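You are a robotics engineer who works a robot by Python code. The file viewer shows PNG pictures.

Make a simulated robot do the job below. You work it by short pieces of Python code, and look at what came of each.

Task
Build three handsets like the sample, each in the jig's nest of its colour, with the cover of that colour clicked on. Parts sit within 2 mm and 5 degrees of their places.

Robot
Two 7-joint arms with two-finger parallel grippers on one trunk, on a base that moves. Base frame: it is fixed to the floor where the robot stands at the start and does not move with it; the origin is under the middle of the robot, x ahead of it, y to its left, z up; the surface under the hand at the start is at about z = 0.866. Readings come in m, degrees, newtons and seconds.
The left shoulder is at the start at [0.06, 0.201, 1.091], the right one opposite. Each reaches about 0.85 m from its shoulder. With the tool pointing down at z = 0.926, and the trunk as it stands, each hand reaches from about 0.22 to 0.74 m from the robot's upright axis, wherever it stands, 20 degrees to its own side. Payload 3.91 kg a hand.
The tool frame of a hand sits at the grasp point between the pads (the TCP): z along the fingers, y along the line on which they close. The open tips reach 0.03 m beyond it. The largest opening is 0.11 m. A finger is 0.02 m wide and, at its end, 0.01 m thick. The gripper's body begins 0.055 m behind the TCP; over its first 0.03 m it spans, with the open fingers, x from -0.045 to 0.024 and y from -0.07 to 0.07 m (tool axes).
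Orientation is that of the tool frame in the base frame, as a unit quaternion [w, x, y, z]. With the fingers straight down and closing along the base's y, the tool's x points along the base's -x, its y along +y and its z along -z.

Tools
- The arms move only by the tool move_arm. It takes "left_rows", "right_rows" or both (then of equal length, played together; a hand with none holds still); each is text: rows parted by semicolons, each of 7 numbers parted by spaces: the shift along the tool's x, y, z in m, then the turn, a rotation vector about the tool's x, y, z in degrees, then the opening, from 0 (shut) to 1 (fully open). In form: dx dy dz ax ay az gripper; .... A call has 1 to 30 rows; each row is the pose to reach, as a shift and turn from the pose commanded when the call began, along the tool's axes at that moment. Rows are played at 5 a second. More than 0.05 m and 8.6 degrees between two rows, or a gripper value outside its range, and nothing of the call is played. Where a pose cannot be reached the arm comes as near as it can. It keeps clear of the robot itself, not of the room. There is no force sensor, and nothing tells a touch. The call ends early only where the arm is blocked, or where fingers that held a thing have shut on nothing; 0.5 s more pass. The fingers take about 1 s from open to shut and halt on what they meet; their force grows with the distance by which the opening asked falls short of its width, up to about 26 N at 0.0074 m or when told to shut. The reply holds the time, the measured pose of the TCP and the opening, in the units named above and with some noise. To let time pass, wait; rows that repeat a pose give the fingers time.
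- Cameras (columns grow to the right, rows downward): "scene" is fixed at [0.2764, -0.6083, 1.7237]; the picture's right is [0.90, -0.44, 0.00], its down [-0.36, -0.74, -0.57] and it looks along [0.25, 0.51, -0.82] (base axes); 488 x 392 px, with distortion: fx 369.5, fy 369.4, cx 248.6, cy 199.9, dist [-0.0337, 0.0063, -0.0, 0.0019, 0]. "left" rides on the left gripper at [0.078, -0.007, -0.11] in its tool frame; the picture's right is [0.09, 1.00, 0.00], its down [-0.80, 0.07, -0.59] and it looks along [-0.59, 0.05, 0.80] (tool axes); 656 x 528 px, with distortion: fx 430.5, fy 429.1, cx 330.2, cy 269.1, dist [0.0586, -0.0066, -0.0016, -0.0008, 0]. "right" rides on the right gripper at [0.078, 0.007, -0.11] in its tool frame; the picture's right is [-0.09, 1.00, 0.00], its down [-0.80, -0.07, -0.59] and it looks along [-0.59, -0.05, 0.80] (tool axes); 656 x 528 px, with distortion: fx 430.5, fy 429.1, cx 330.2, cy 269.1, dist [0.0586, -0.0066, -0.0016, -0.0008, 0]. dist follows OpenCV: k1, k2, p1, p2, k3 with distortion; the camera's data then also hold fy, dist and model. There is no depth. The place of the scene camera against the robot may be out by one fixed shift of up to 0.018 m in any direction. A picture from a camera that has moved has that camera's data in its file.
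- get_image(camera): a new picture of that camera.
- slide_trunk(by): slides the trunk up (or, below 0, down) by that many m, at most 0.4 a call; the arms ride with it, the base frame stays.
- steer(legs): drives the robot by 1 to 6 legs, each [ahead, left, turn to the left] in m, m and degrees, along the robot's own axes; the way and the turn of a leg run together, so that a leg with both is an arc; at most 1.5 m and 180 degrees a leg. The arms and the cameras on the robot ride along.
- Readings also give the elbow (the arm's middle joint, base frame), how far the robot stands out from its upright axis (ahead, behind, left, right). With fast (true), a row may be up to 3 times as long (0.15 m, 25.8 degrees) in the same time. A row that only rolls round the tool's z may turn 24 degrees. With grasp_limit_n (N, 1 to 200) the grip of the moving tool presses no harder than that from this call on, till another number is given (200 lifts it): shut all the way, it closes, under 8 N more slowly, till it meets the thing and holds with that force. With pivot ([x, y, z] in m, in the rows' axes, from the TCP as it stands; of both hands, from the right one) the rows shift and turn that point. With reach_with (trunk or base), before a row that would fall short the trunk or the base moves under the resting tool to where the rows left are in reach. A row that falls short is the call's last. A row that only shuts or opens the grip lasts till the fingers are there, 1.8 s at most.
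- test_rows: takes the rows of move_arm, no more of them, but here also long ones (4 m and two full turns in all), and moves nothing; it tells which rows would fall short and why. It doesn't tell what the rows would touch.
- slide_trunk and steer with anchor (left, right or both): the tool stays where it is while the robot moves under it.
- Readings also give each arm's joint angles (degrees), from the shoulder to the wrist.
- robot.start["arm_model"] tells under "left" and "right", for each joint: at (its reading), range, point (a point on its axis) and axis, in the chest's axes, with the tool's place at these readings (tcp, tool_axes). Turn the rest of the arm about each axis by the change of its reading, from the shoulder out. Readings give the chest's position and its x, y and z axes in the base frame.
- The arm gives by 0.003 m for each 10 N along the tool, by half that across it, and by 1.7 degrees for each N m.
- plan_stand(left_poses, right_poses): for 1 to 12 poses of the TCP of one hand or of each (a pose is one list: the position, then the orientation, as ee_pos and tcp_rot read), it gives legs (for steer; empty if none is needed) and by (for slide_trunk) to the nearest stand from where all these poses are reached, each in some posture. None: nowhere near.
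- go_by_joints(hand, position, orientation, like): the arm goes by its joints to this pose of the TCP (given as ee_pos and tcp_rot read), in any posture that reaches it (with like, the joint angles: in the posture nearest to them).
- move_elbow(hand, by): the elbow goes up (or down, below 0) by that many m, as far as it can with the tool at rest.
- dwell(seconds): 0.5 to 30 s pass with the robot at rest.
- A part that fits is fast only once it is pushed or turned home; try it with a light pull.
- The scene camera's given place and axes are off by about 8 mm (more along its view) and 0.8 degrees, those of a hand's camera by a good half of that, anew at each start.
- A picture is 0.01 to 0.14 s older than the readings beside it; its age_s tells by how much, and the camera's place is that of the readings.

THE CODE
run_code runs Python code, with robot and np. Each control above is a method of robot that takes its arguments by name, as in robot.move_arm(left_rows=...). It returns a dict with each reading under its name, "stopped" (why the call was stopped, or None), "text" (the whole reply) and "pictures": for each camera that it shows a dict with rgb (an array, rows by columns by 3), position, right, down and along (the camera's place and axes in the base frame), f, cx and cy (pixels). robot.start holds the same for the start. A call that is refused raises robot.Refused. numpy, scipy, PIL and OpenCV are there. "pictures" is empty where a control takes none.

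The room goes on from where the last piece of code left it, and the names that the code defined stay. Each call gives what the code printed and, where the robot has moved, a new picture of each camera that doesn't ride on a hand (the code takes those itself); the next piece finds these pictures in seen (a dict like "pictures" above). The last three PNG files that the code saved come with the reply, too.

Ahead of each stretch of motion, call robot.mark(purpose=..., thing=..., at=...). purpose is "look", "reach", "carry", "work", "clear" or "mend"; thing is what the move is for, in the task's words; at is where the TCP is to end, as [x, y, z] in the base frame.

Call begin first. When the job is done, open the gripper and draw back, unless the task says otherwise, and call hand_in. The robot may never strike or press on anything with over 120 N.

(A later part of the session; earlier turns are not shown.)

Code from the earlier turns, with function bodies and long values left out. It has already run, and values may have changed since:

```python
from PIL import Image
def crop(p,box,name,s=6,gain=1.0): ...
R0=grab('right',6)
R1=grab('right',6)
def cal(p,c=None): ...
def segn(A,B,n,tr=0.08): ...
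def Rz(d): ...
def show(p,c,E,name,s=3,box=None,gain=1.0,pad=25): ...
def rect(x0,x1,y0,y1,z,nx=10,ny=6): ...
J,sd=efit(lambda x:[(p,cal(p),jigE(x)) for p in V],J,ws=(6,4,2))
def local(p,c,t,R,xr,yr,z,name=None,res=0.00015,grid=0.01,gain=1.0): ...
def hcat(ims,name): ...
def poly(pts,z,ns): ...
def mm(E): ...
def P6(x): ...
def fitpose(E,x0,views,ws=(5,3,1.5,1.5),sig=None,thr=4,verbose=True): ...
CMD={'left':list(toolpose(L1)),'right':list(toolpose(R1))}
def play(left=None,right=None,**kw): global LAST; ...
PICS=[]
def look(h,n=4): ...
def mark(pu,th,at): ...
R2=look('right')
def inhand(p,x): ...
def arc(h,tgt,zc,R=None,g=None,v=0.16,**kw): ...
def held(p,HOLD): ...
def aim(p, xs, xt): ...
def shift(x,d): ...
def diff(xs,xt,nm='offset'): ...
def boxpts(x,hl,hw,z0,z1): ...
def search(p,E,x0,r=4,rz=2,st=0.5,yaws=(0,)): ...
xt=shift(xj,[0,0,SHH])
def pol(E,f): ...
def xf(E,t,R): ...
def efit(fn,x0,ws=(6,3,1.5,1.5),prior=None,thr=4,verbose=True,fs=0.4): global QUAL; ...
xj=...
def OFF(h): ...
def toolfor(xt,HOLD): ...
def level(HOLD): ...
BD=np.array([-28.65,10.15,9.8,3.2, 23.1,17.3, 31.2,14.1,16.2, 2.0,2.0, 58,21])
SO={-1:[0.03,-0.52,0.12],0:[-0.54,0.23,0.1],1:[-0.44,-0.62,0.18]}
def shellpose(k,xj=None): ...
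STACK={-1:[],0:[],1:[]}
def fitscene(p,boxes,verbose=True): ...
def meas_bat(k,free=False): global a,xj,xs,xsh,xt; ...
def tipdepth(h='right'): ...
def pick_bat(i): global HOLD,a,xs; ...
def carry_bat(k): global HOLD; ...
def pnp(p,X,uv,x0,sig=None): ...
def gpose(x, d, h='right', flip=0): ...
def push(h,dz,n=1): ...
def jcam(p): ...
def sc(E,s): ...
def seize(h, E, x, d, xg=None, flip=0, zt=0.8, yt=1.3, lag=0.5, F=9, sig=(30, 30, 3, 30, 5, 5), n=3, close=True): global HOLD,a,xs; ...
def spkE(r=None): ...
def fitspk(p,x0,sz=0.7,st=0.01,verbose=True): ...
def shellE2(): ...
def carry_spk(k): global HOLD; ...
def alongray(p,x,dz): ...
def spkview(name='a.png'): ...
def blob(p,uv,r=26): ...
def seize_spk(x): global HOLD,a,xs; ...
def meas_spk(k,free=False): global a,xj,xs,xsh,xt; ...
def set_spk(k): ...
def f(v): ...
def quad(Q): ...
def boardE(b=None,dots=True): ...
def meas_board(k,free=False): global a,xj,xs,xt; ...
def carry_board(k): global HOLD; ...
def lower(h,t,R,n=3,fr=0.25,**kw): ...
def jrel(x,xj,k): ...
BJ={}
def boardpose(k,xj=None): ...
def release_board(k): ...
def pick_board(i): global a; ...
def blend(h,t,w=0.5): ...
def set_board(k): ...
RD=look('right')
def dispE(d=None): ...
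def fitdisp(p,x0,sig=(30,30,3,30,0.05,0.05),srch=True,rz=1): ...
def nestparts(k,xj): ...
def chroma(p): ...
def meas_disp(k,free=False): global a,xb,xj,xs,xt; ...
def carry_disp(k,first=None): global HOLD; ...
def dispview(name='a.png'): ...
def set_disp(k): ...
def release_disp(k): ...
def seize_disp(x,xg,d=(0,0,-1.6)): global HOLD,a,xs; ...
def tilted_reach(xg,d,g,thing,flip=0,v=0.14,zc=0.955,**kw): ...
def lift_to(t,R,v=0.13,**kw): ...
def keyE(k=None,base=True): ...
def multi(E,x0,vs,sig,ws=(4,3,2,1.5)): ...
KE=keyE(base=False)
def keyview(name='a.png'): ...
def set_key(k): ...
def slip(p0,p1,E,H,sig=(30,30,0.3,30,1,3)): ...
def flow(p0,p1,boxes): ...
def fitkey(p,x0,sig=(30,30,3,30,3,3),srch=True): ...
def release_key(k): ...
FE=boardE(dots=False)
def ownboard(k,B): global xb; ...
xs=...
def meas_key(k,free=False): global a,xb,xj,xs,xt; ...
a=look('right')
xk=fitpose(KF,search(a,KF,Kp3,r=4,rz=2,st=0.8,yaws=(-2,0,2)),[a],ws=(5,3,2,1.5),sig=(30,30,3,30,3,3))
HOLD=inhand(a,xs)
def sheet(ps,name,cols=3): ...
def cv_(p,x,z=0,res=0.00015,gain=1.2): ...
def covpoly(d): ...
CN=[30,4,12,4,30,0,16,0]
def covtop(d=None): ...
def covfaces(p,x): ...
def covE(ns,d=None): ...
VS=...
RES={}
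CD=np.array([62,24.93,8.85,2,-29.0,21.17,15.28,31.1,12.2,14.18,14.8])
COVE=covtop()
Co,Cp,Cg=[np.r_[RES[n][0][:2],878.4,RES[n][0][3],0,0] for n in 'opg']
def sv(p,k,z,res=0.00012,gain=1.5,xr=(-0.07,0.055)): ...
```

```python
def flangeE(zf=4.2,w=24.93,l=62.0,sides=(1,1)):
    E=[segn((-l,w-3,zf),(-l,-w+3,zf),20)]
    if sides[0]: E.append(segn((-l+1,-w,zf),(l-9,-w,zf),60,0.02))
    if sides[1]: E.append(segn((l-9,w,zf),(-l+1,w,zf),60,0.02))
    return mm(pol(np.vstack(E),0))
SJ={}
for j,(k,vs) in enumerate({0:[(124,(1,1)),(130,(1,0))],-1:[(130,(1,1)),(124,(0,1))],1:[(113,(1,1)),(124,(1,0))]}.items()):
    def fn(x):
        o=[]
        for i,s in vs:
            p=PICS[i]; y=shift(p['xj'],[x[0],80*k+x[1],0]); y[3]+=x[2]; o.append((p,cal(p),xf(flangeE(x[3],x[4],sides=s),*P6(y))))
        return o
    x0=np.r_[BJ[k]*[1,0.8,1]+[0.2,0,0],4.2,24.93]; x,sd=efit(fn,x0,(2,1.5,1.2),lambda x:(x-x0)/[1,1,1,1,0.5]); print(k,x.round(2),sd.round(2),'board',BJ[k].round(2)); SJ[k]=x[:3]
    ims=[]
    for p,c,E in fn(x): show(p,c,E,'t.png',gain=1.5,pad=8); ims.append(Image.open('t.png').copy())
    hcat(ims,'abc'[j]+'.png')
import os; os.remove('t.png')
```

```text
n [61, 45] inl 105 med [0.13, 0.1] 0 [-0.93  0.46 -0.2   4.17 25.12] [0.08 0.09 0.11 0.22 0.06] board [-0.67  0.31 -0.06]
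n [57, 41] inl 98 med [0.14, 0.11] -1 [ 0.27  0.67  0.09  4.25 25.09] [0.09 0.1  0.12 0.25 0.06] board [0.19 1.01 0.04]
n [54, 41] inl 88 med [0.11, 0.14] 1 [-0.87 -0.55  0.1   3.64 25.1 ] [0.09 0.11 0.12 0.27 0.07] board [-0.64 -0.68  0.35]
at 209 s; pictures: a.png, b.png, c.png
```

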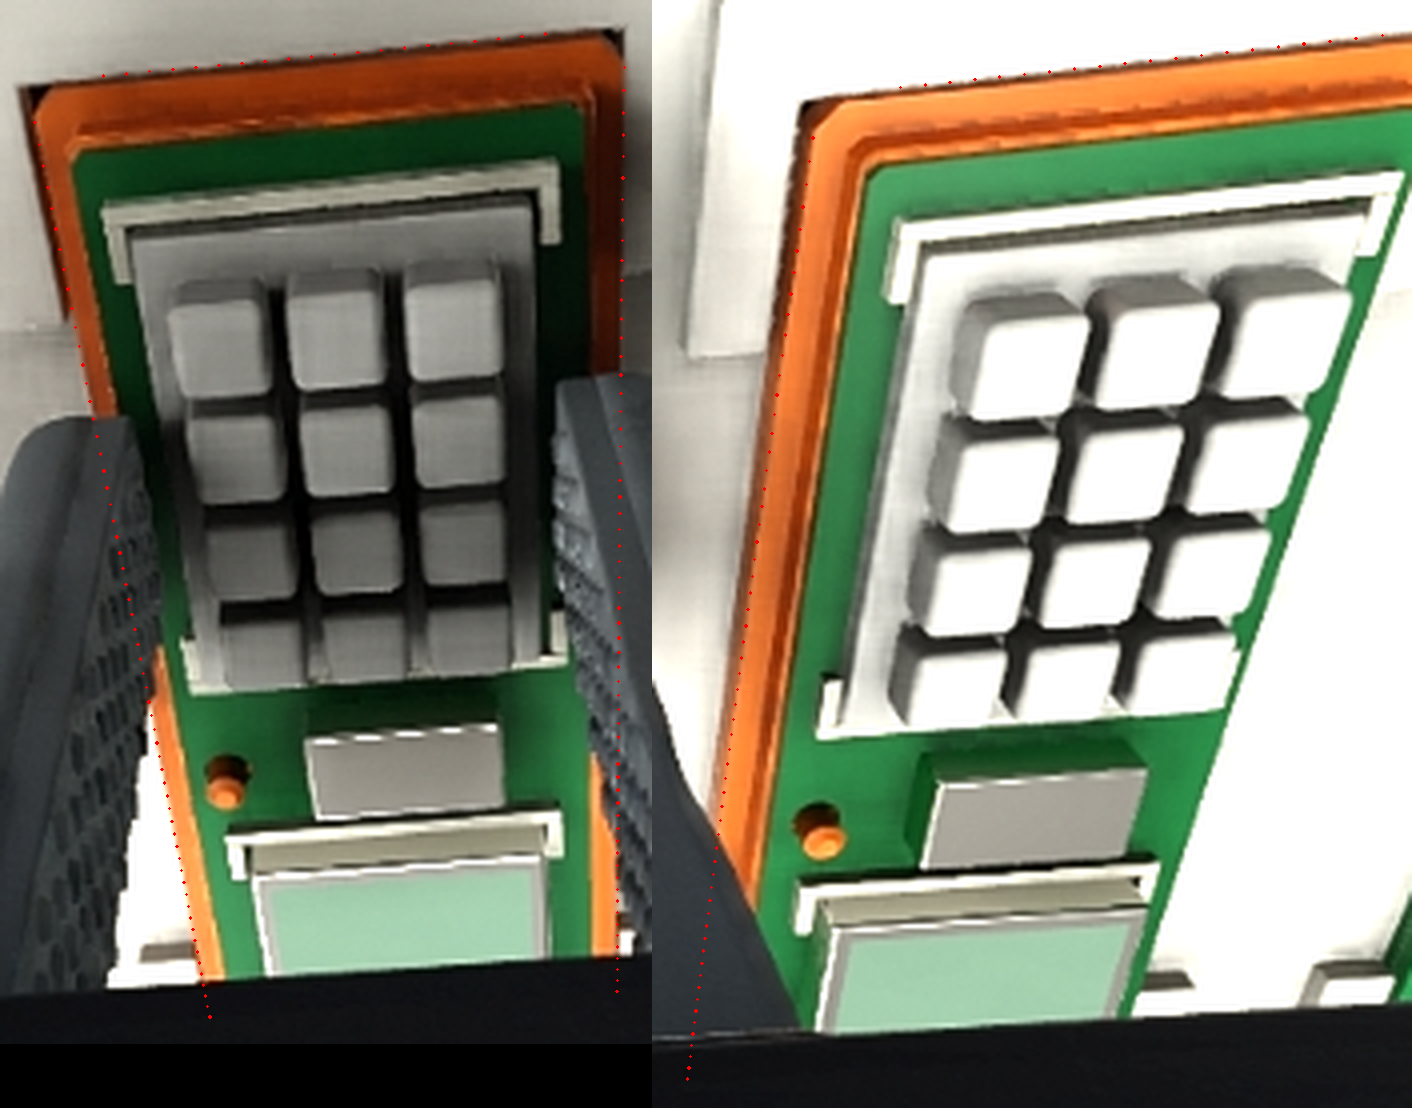

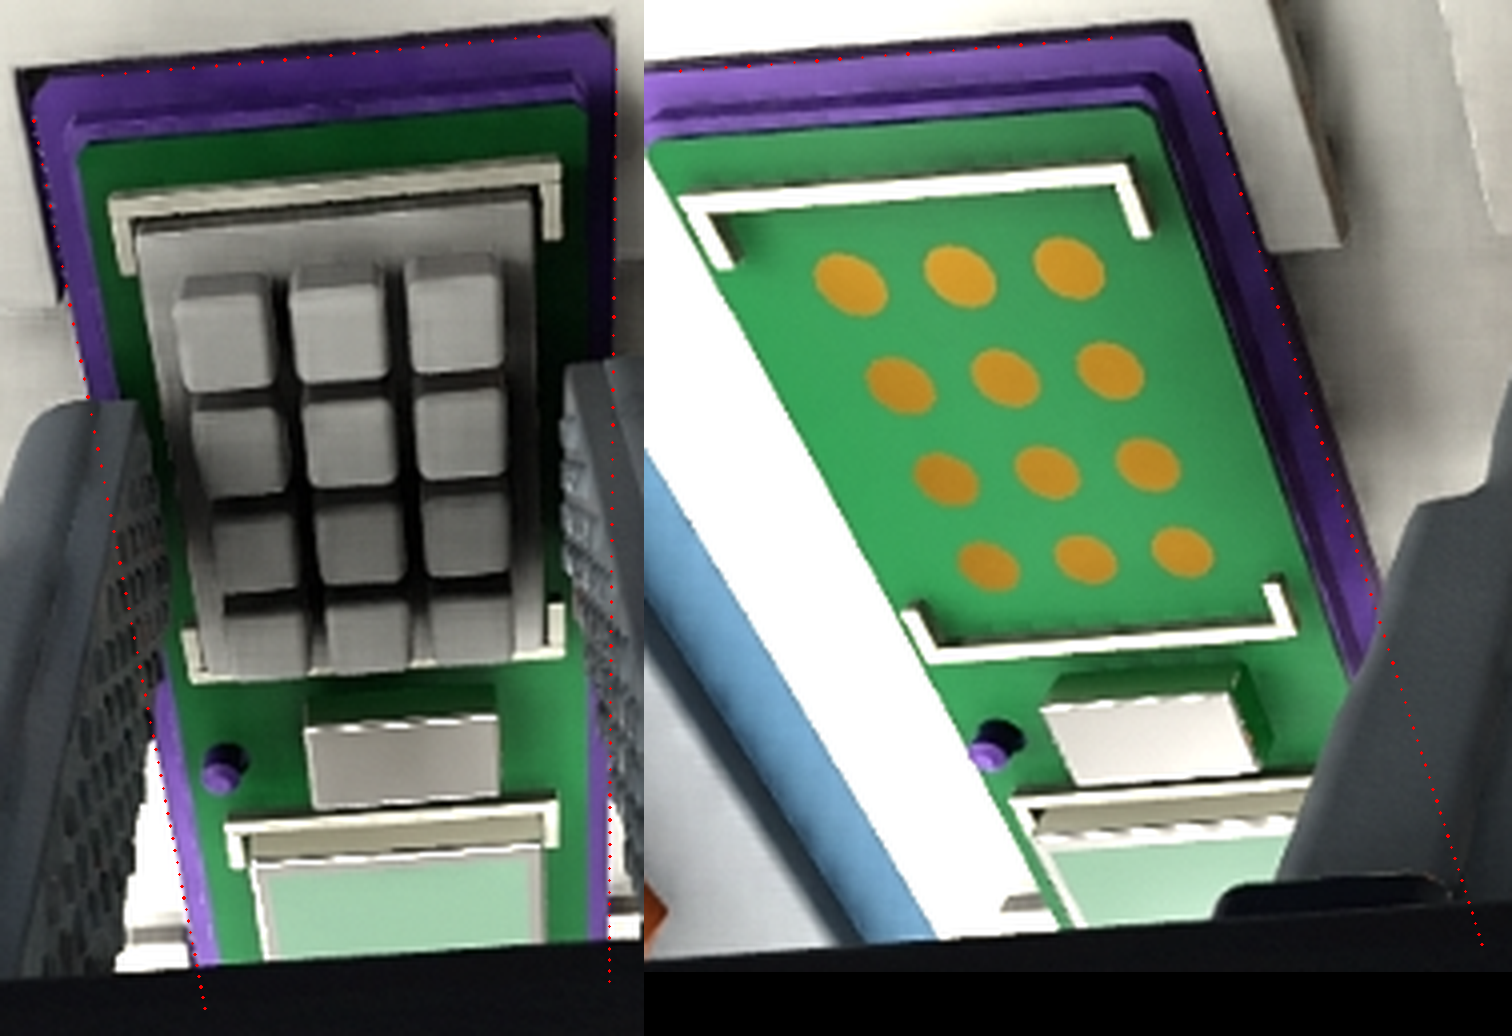

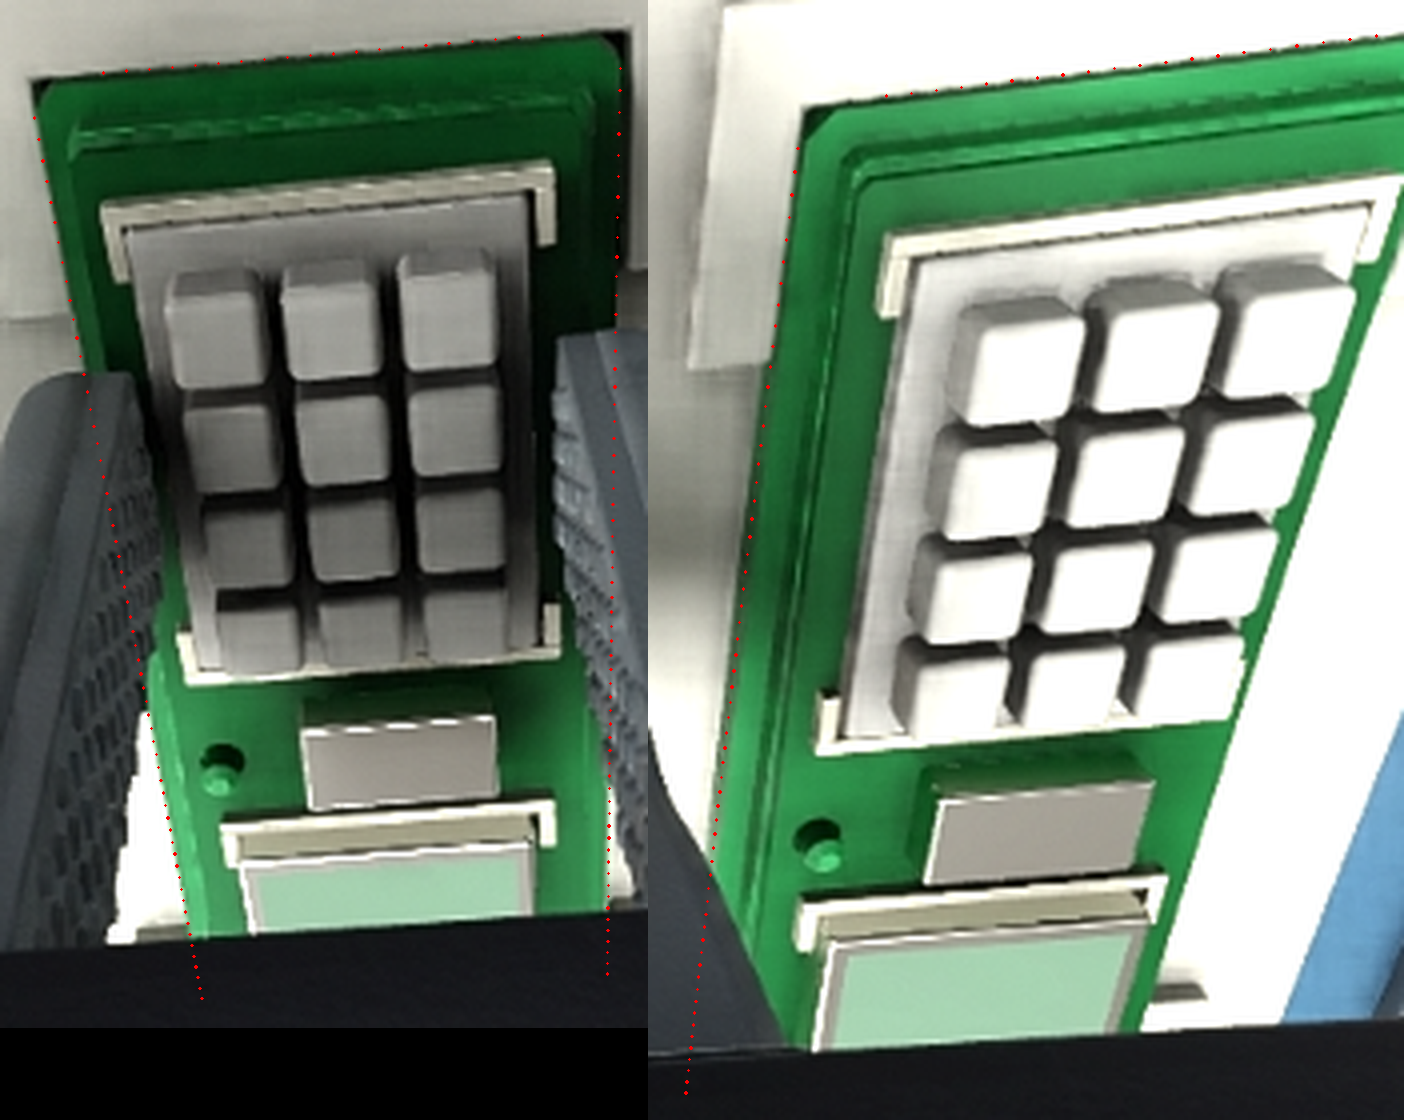

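```python
SJ={0:np.array([-0.52,0.42,-0.1]),1:np.array([-0.58,-0.58,0.15]),-1:np.array([0.3,0.67,0.05])}
for k in SJ: SO[k]=list(SJ[k])
COVZ=18.9; CJ={k:SJ[k].copy() for k in SJ}
def fitcov(p,x0,sig=(30,30,5,30,3,3),srch=True,r=3):
    x0=np.r_[x0,0,0][:6]
    if srch: x0=search(p,COVE,x0,r=r,rz=1,st=0.75)
    return fitpose(COVE,x0,[p],ws=(5,3,2,1.5) if srch else (3,2,1.5),sig=sig)
def reach_cov(C,name,**kw):
    global a,xk
    t,R=gpose(C,[-4,0,6.5]); mark('reach',name+' cover',t-[0,0,0.0135])
    play(right=arc('right',t,0.955,R,0.061,v=0.14,**kw))
    a=look('right'); xk=fitcov(a,C); inhand(a,xk); show(a,cal(a),xf(COVE,*P6(xk)),'a.png',2,(0,0,656,400))
reach_cov(Co,'orange')
```

```text
right t 210.2 cmd [ 482.  -321.5  912.8] read [0.4792, -0.3192, 0.9148] w 0.0611 j [-5.1, 24.9, -19.6, 120.9, -21.5, 33.0, 9.1]
pic 131 right tool [ 478.71 -318.43  914.49] yaw -3.80 err [-3.28  3.07  1.69] [-0.03  0.09 -0.13]
n [179] inl 159 med [0.18] [ 484.06 -320.84  876.91   -3.64    0.19   -0.35] sd [0.1  0.06 0.24 0.08 0.66 0.25]
in hand (fwd,left,up from tip)  [ 5.55 -2.03 -7.57] rot [ 0.22 -0.44  0.16]
at 210 s; pictures: scene, a.png
```

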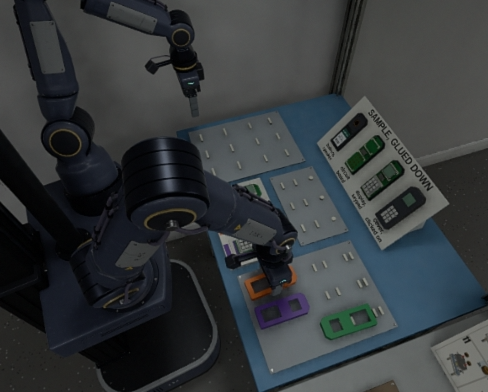

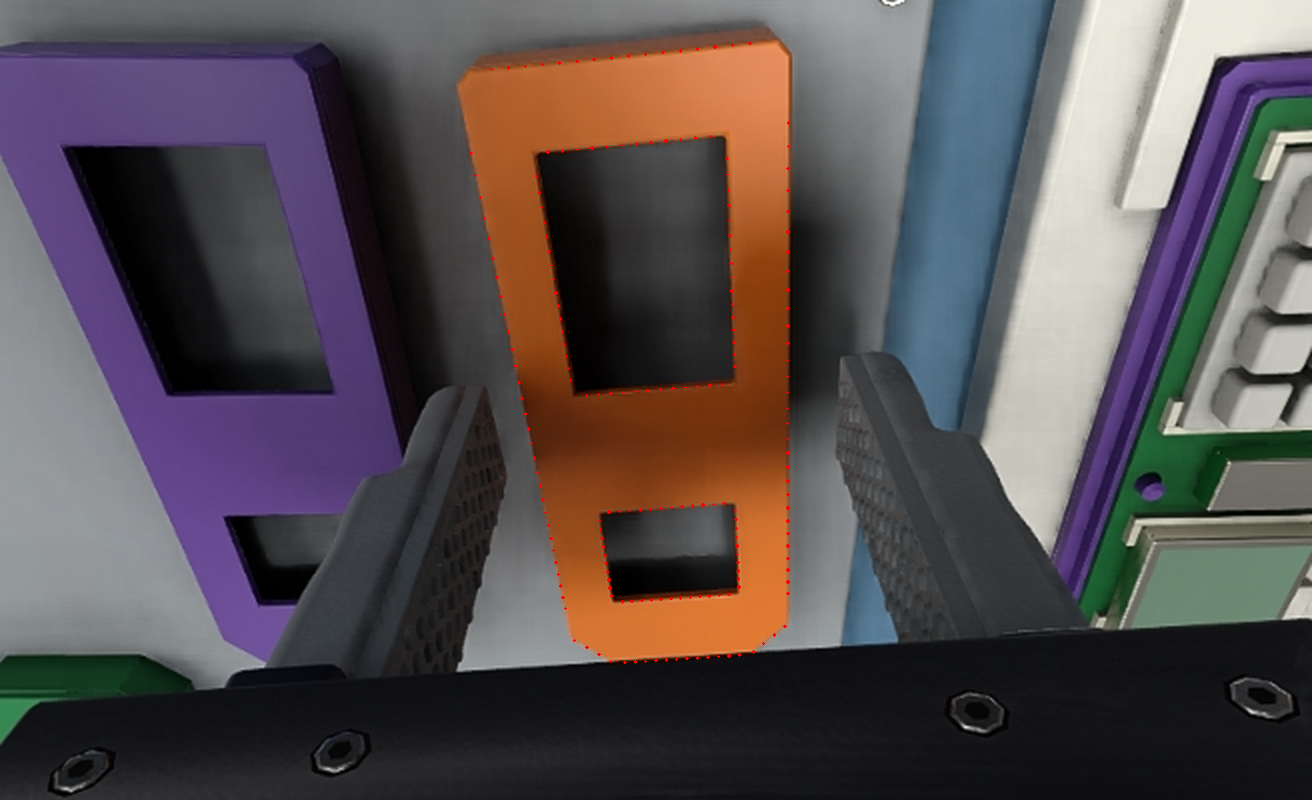

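```python
xg=shift(np.r_[xk[:4],0,0],[-0.7,1.5,0.3])
seize('right',COVE,xk,[-4,0,-7],xg=xg,sig=(30,30,5,30,3,3),zt=1.3,yt=1.6,F=26,n=3,lag=0.3); show(a,cal(a),xf(COVE,*P6(xs)),'a.png',2,(0,0,656,400))
xp_=fitcov(a,Cp); print(diff(xp_,xs), diff(Cp,Co))
```

```text
right t 211.0 cmd [ 482.7 -322.1  898.2] read [0.4819, -0.322, 0.9012] w 0.0611 j [-3.8, 27.6, -19.6, 120.5, -21.4, 30.3, 8.6]
pic 132 right tool [ 481.64 -321.95  900.8 ] yaw -3.74 err [-1.1   0.16  2.58] [-0.06  0.16 -0.23]
n [176] inl 152 med [0.2] [ 484.31 -322.    878.35   -3.6     0.57   -0.34] sd [0.09 0.06 0.2  0.08 0.77 0.23]
in hand (fwd,left,up from tip)  [2.7  0.14 7.56] rot [ 0.6  -0.42  0.13]
tip error (tool axes) [ 1.25  0.2  -0.53]
right t 212.3 cmd [ 482.7 -322.1  898.2] read [0.4815, -0.3216, 0.901] w 0.0488 j [-3.8, 27.6, -19.6, 120.7, -21.5, 30.0, 8.6]
pic 133 right tool [ 481.53 -320.29  899.91] yaw -3.76 err [-1.22  1.82  1.68] [-0.06  0.01 -0.25]
n [153] inl 140 med [0.18] [ 484.78 -320.8   877.81   -3.61    0.44   -0.61] sd [0.09 0.06 0.22 0.08 0.76 0.24]
in hand (fwd,left,up from tip)  [ 3.26 -0.28  7.9 ] rot [ 0.47 -0.53  0.15]
n [126] inl 118 med [0.15] [ 474.72 -395.35  877.42   -7.18   -0.01   -0.3 ] sd [0.12 0.19 0.33 0.23 0.37 0.34]
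offset [ -5.35 -75.04   0.24] rot [-0.47  0.29 -3.58]
offset [ -4.71 -74.73   0.  ] rot [ 0.    0.   -3.59]
(array([ -5.34778726, -75.04200803,   0.23540258]), array([-0.47131773,  0.29220004, -3.57534417])) (array([ -4.71171452, -74.73324305,   0.        ]), array([ 0.        ,  0.        , -3.59108304]))
at 212 s; pictures: scene, a.png
```

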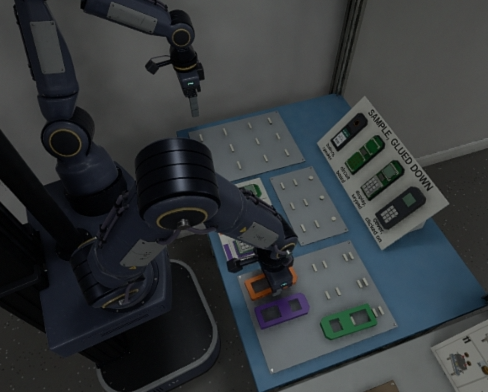

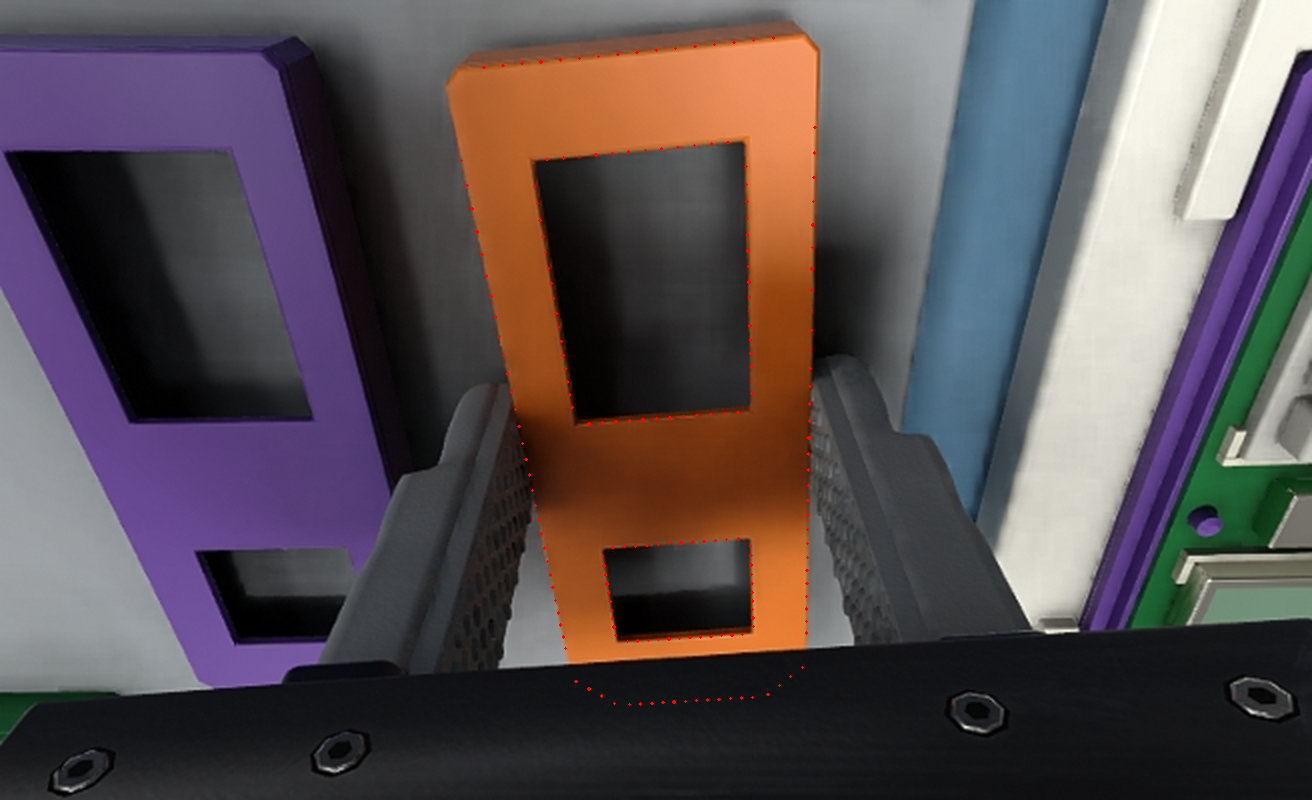

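```python
def covpose(k,xj=None):
    xj=np.r_[J[:4],0,0] if xj is None else xj; y=shift(xj,[CJ[k][0],80*k+CJ[k][1],COVZ]); y[3]+=CJ[k][2]; return y
def meas_cov(k,free=False):
    global a,xs,xj,xt,HOLD
    a=look('right'); xs=fitcov(a,held(a,HOLD),(30,30,3,30,2,2) if free else (30,30,1,30,0.5,1),srch=free,r=1.5); HOLD=inhand(a,xs)
    xj=fitscene(a,[boxpts(xs,62,25,-15,0)]); xt=covpose(k,xj); return diff(xs,xt)
def covview(name='a.png'):
    show(a,cal(a),np.vstack([xf(COVE,*P6(xs)),a['E']]),name,2,(0,0,656,360),1.2)
def carry_cov(k,name,**kw):
    t,R=toolfor(shift(covpose(k),[0,0,7.5]),level(HOLD)); mark('carry',name+' cover',t-[0,0,0.0075])
    pl=arc('right',t,0.965,R,v=0.11,rad=0.045,**kw); play(right=pl); meas_cov(k); covview()
carry_cov(0,'orange'); crop(a,(200,0,440,240),'b.png',5,1.4)
```

```text
right t 215.6 cmd [ 511.  -132.7  919.6] read [0.509, -0.132, 0.9237] w 0.0488 j [-29.2, 37.9, -13.1, 113.3, -18.5, 37.2, 41.2]
pic 134 right tool [ 510.02 -132.21  922.34] yaw -7.39 err [-0.96  0.51  2.76] [ 0.04 -0.33  0.13]
n [152] inl 136 med [0.24] [ 513.26 -132.87  900.51   -7.19    0.66   -0.82] sd [0.09 0.06 0.21 0.08 0.42 0.24]
in hand (fwd,left,up from tip)  [ 3.17 -0.26  8.15] rot [ 0.57 -0.5   0.19]
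n [129] inl 104 med [0.27] [ 513.89 -133.74  872.68   -7.39    0.16   -0.01] sd [0.12 0.08 0.17 0.05 0.08 0.17]
true-cmd [-1.9   0.97  3.26]
offset [-0.22  0.44  8.93] rot [ 0.5  -0.82  0.3 ]
at 216 s; pictures: scene, a.png, b.png
```

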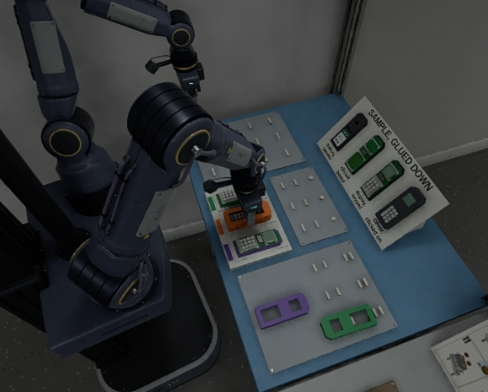

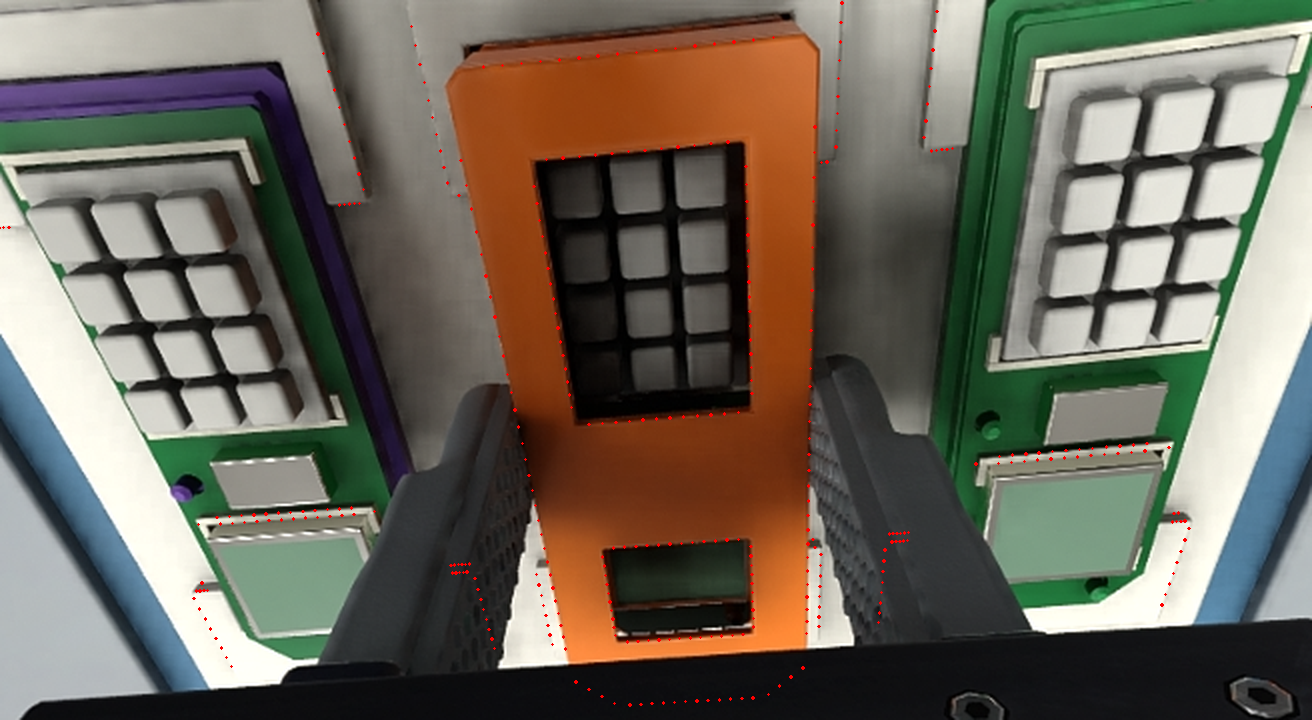

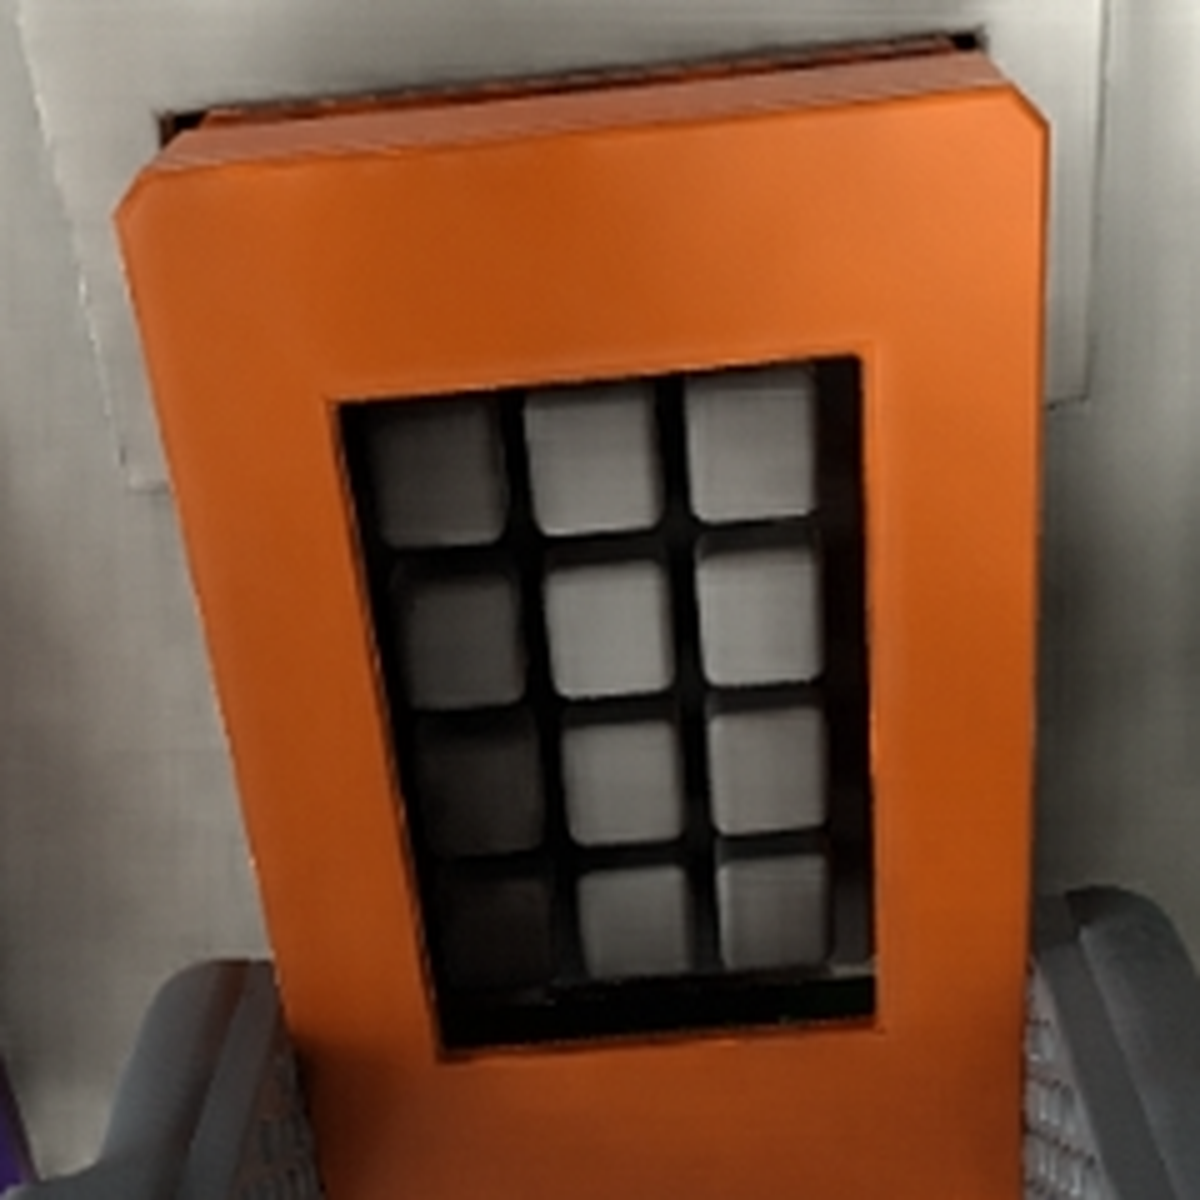

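```python
def nestparts(k,xj):
    s=shellpose(k,xj)
    if 'cover' in STACK[k]:
        y=covpose(k,xj); return xf(COVE,*P6(y)),[boxpts(y,62.5,25.5,-COVZ,0)]
    b=boardpose(k,xj); E=FE[(FE[:,0]<-0.045)|((FE[:,0]>0.005)&(FE[:,0]<0.017))]
    return xf(E,*P6(b)),[boxpts(s,62,25,-8,-3.5),boxpts(s,59,22,-4,3),boxpts(shift(b,[BD[6],0,0]),14,16,0,6),boxpts(shift(b,[BD[0],0,0]),20,14,0,9)]
xj=fitscene(a,[boxpts(xs,62,25,-15,0)]); xt=covpose(0,xj); d,r=diff(xs,xt)
assert np.abs(d[:2]).max()<1
t,R=aim(a,xs[:4],shift(xt,[0,0,2.0])[:4]); lower('right',blend('right',t),R,4,0.2)
meas_cov(0); covview(); crop(a,(200,0,440,240),'b.png',5,1.4)
```

```text
n [199] inl 154 med [0.3] [ 513.72 -133.67  872.88   -7.4     0.15    0.09] sd [0.06 0.06 0.11 0.04 0.08 0.12]
true-cmd [-1.82  0.91  3.04]
offset [-0.09  0.39  8.72] rot [ 0.51 -0.91  0.31]
right t 216.7 cmd [ 511.  -132.9  912.9] read [0.508, -0.1329, 0.916] w 0.0488 j [-28.9, 39.0, -13.4, 113.5, -18.6, 35.7, 41.6]
pic 135 right tool [ 510.02 -131.62  914.42] yaw -7.80 err [-0.96  1.32  1.57] [ 0.02 -0.25  0.03]
n [153] inl 144 med [0.2] [ 513.2  -132.3   892.69   -7.63    0.7    -0.69] sd [0.09 0.06 0.2  0.08 0.42 0.23]
in hand (fwd,left,up from tip)  [ 3.15 -0.26  8.26] rot [ 0.65 -0.45  0.17]
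n [181] inl 149 med [0.28] [ 513.65 -132.46  873.03   -7.31    0.09    0.08] sd [0.07 0.07 0.12 0.04 0.09 0.13]
true-cmd [-1.73  0.44  1.71]
offset [ 0.03 -0.29  0.76] rot [ 0.61 -0.77 -0.22]
at 217 s; pictures: scene, a.png, b.png
```

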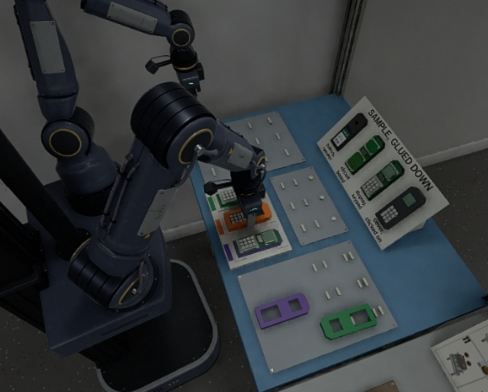

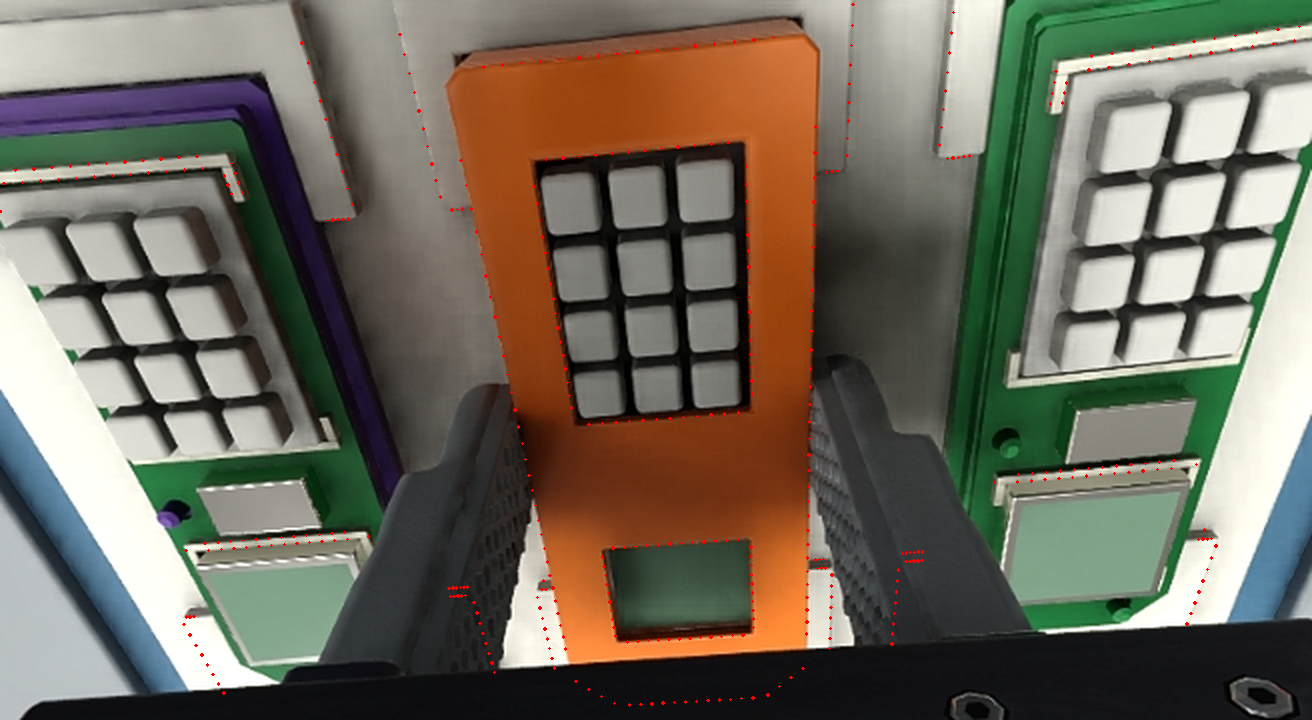

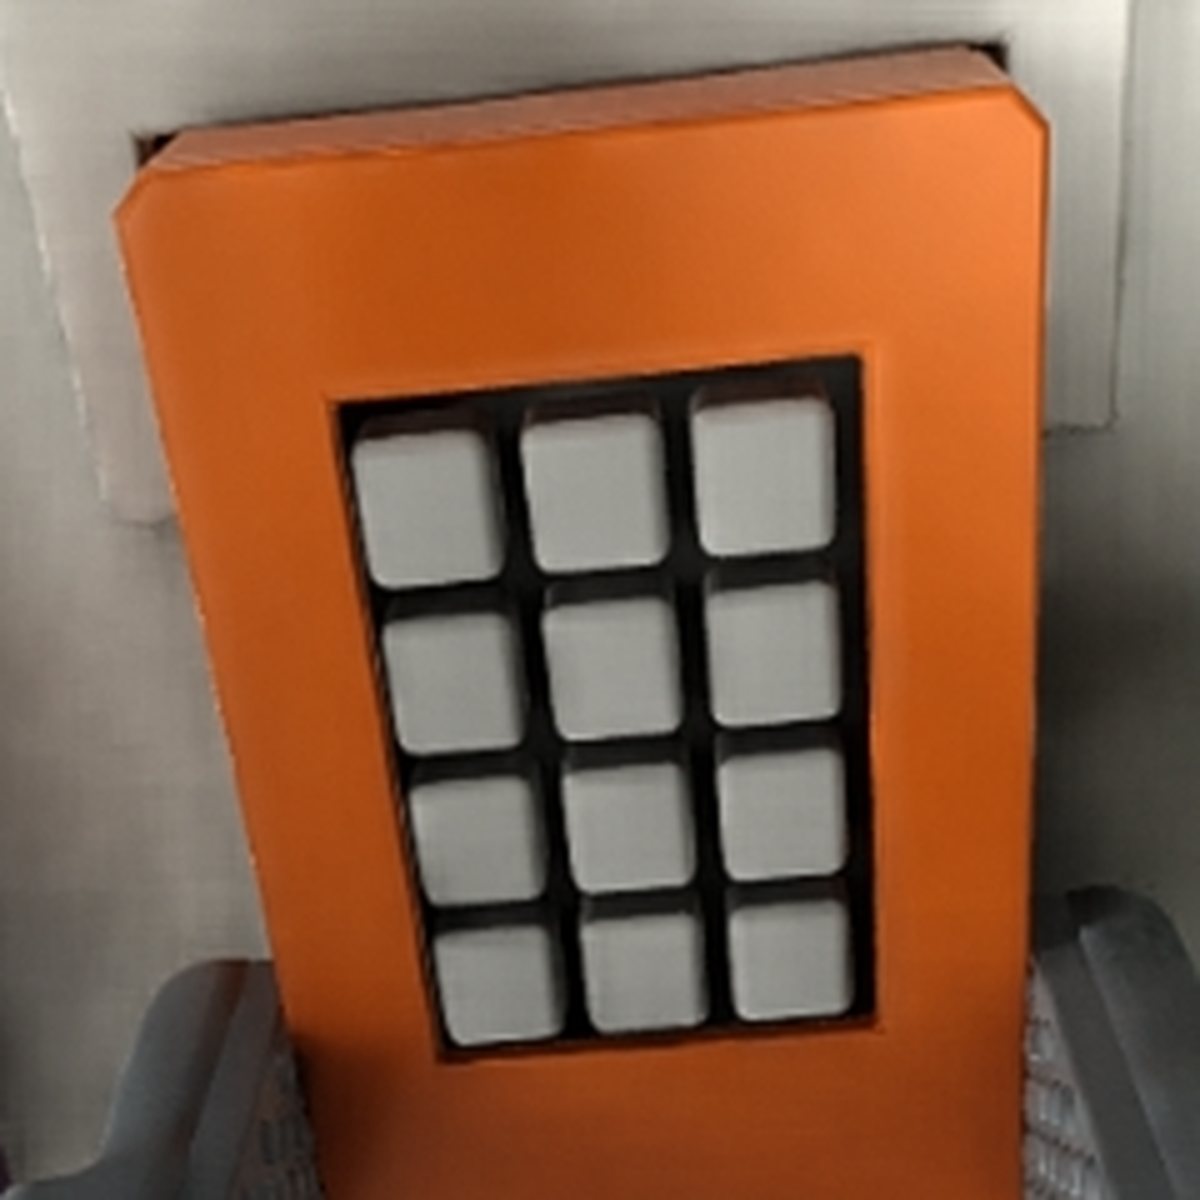

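```python
KB=[(272,88,368,150),(282,150,372,205)]
P0=a; Z0=CMD['right'][0].copy()
mark('work','orange cover',CMD['right'][0]+OFF('right')-[0,0,0.001])
push('right',9,n=3); meas_cov(0); P1=a; flow(P0,P1,KB); covview(); crop(a,(200,0,440,240),'b.png',5,1.4)
```

```text
right t 217.6 cmd [ 511.  -132.9  903.9] read [0.5096, -0.1328, 0.9142] w 0.0488 j [-28.6, 39.5, -13.2, 113.1, -18.5, 35.8, 41.3]
pic 136 right tool [ 510.69 -132.27  914.04] yaw -7.76 err [-0.3   0.67 10.19] [0.01 0.04 0.08]
n [153] inl 150 med [0.16] [ 513.73 -132.95  892.38   -7.6     0.73   -0.29] sd [0.08 0.06 0.19 0.08 0.42 0.23]
in hand (fwd,left,up from tip)  [ 3.12 -0.27  8.35] rot [ 0.73 -0.34  0.15]
n [183] inl 149 med [0.28] [ 513.79 -133.18  874.     -7.34    0.04    0.11] sd [0.07 0.07 0.12 0.04 0.09 0.13]
true-cmd [-1.23  0.48  9.35]
offset [ 0.39 -0.19 -0.52] rot [ 0.69 -0.41 -0.16]
(272, 88) [-0.19 -0.25] 0.992
(282, 150) [-0.12  0.33] 0.99
at 218 s; pictures: scene, a.png, b.png
```

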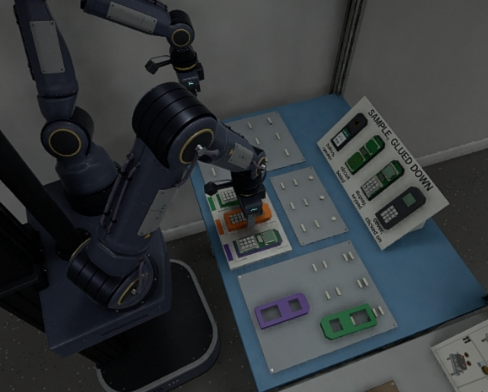

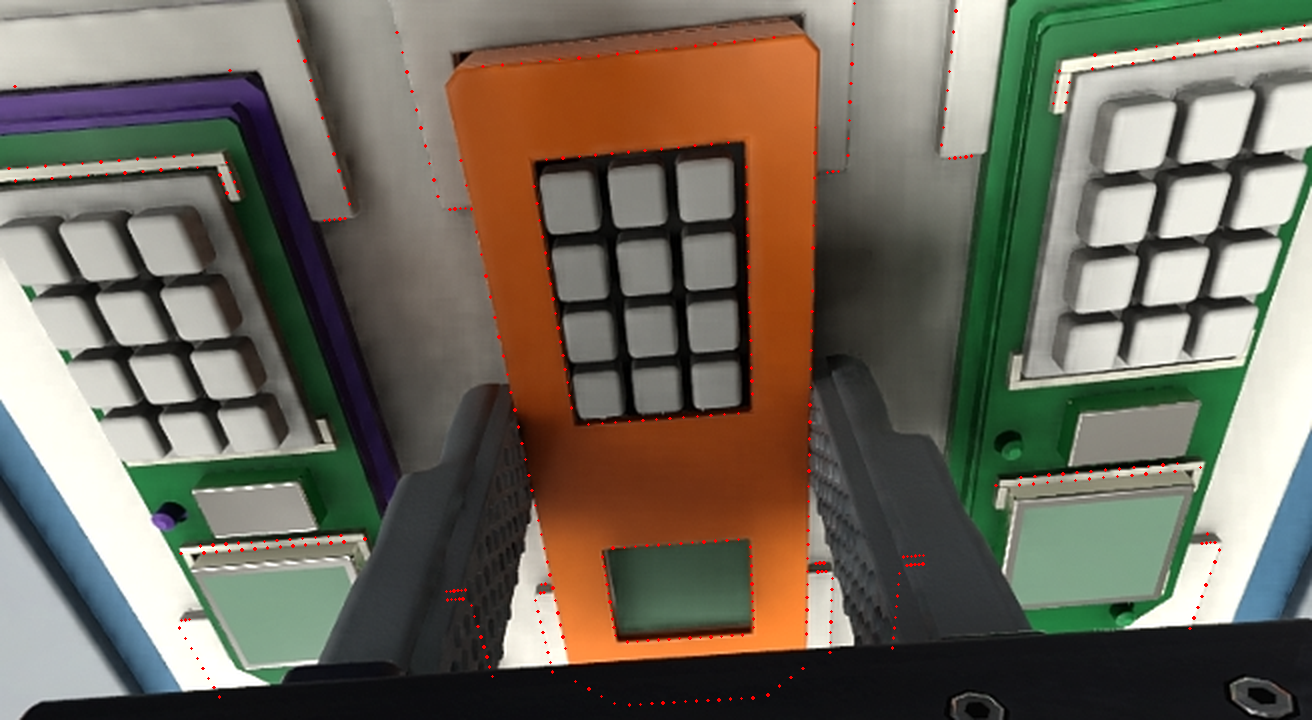

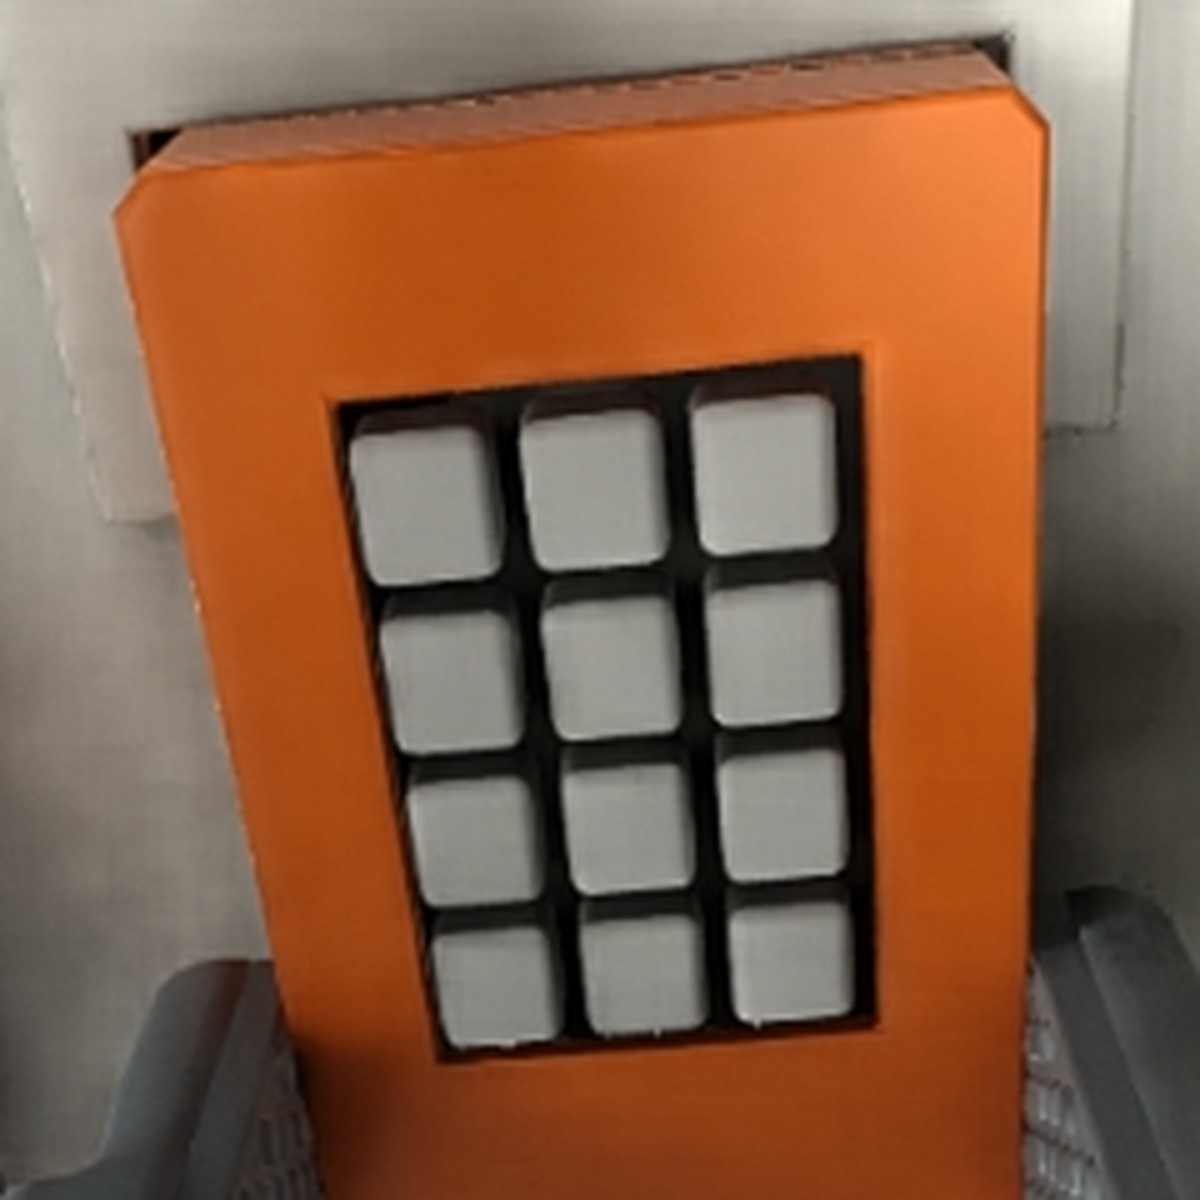

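```python
def keyrel(p,xc):
    x=fitpose(KE,shift(xc,[-28.6,0,0]),[p],ws=(4,3,2,1.5),sig=(5,5,5,5,0.05,0.05)); return diff(x,xc,'keys vs cover')[0]
keyrel(P1,xs)
mark('work','orange cover',CMD['right'][0]+OFF('right')+[0,0,0.010])
push('right',-10,n=3); meas_cov(0); P2=a; flow(P1,P2,KB); keyrel(P2,xs); covview(); crop(a,(200,0,440,240),'b.png',5,1.4)
```

```text
n [144] inl 131 med [0.14] [ 484.9  -129.57  893.17   -7.4     0.73   -0.29] sd [0.14 0.06 0.37 0.19 0.05 0.05]
keys vs cover [-29.01  -0.46   0.94] rot [0.  0.  0.2]
right t 218.5 cmd [ 511.  -132.9  913.9] read [0.5096, -0.1328, 0.9157] w 0.0488 j [-29.1, 39.1, -13.4, 113.3, -18.6, 36.1, 41.6]
pic 137 right tool [ 509.74 -132.42  915.57] yaw -7.70 err [-1.24  0.52  1.72] [-0.21 -0.08  0.14]
n [153] inl 145 med [0.17] [ 512.82 -133.18  893.97   -7.53    0.59   -0.38] sd [0.08 0.06 0.2  0.08 0.42 0.23]
in hand (fwd,left,up from tip)  [ 3.11 -0.26  8.39] rot [ 0.79 -0.27  0.17]
n [185] inl 152 med [0.28] [ 512.93 -133.65  873.66   -7.39    0.02    0.19] sd [0.07 0.06 0.12 0.04 0.09 0.13]
true-cmd [-1.37  0.78  1.23]
offset [0.28 0.04 1.41] rot [ 0.57 -0.57 -0.04]
(272, 88) [-0.12 -0.13] 0.998
(282, 150) [-0.05 -0.1 ] 0.998
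n [144] inl 127 med [0.15] [ 483.97 -129.85  894.63   -7.33    0.59   -0.38] sd [0.14 0.06 0.37 0.19 0.05 0.05]
keys vs cover [-29.03  -0.48   0.85] rot [0.  0.  0.2]
at 219 s; pictures: scene, a.png, b.png
```

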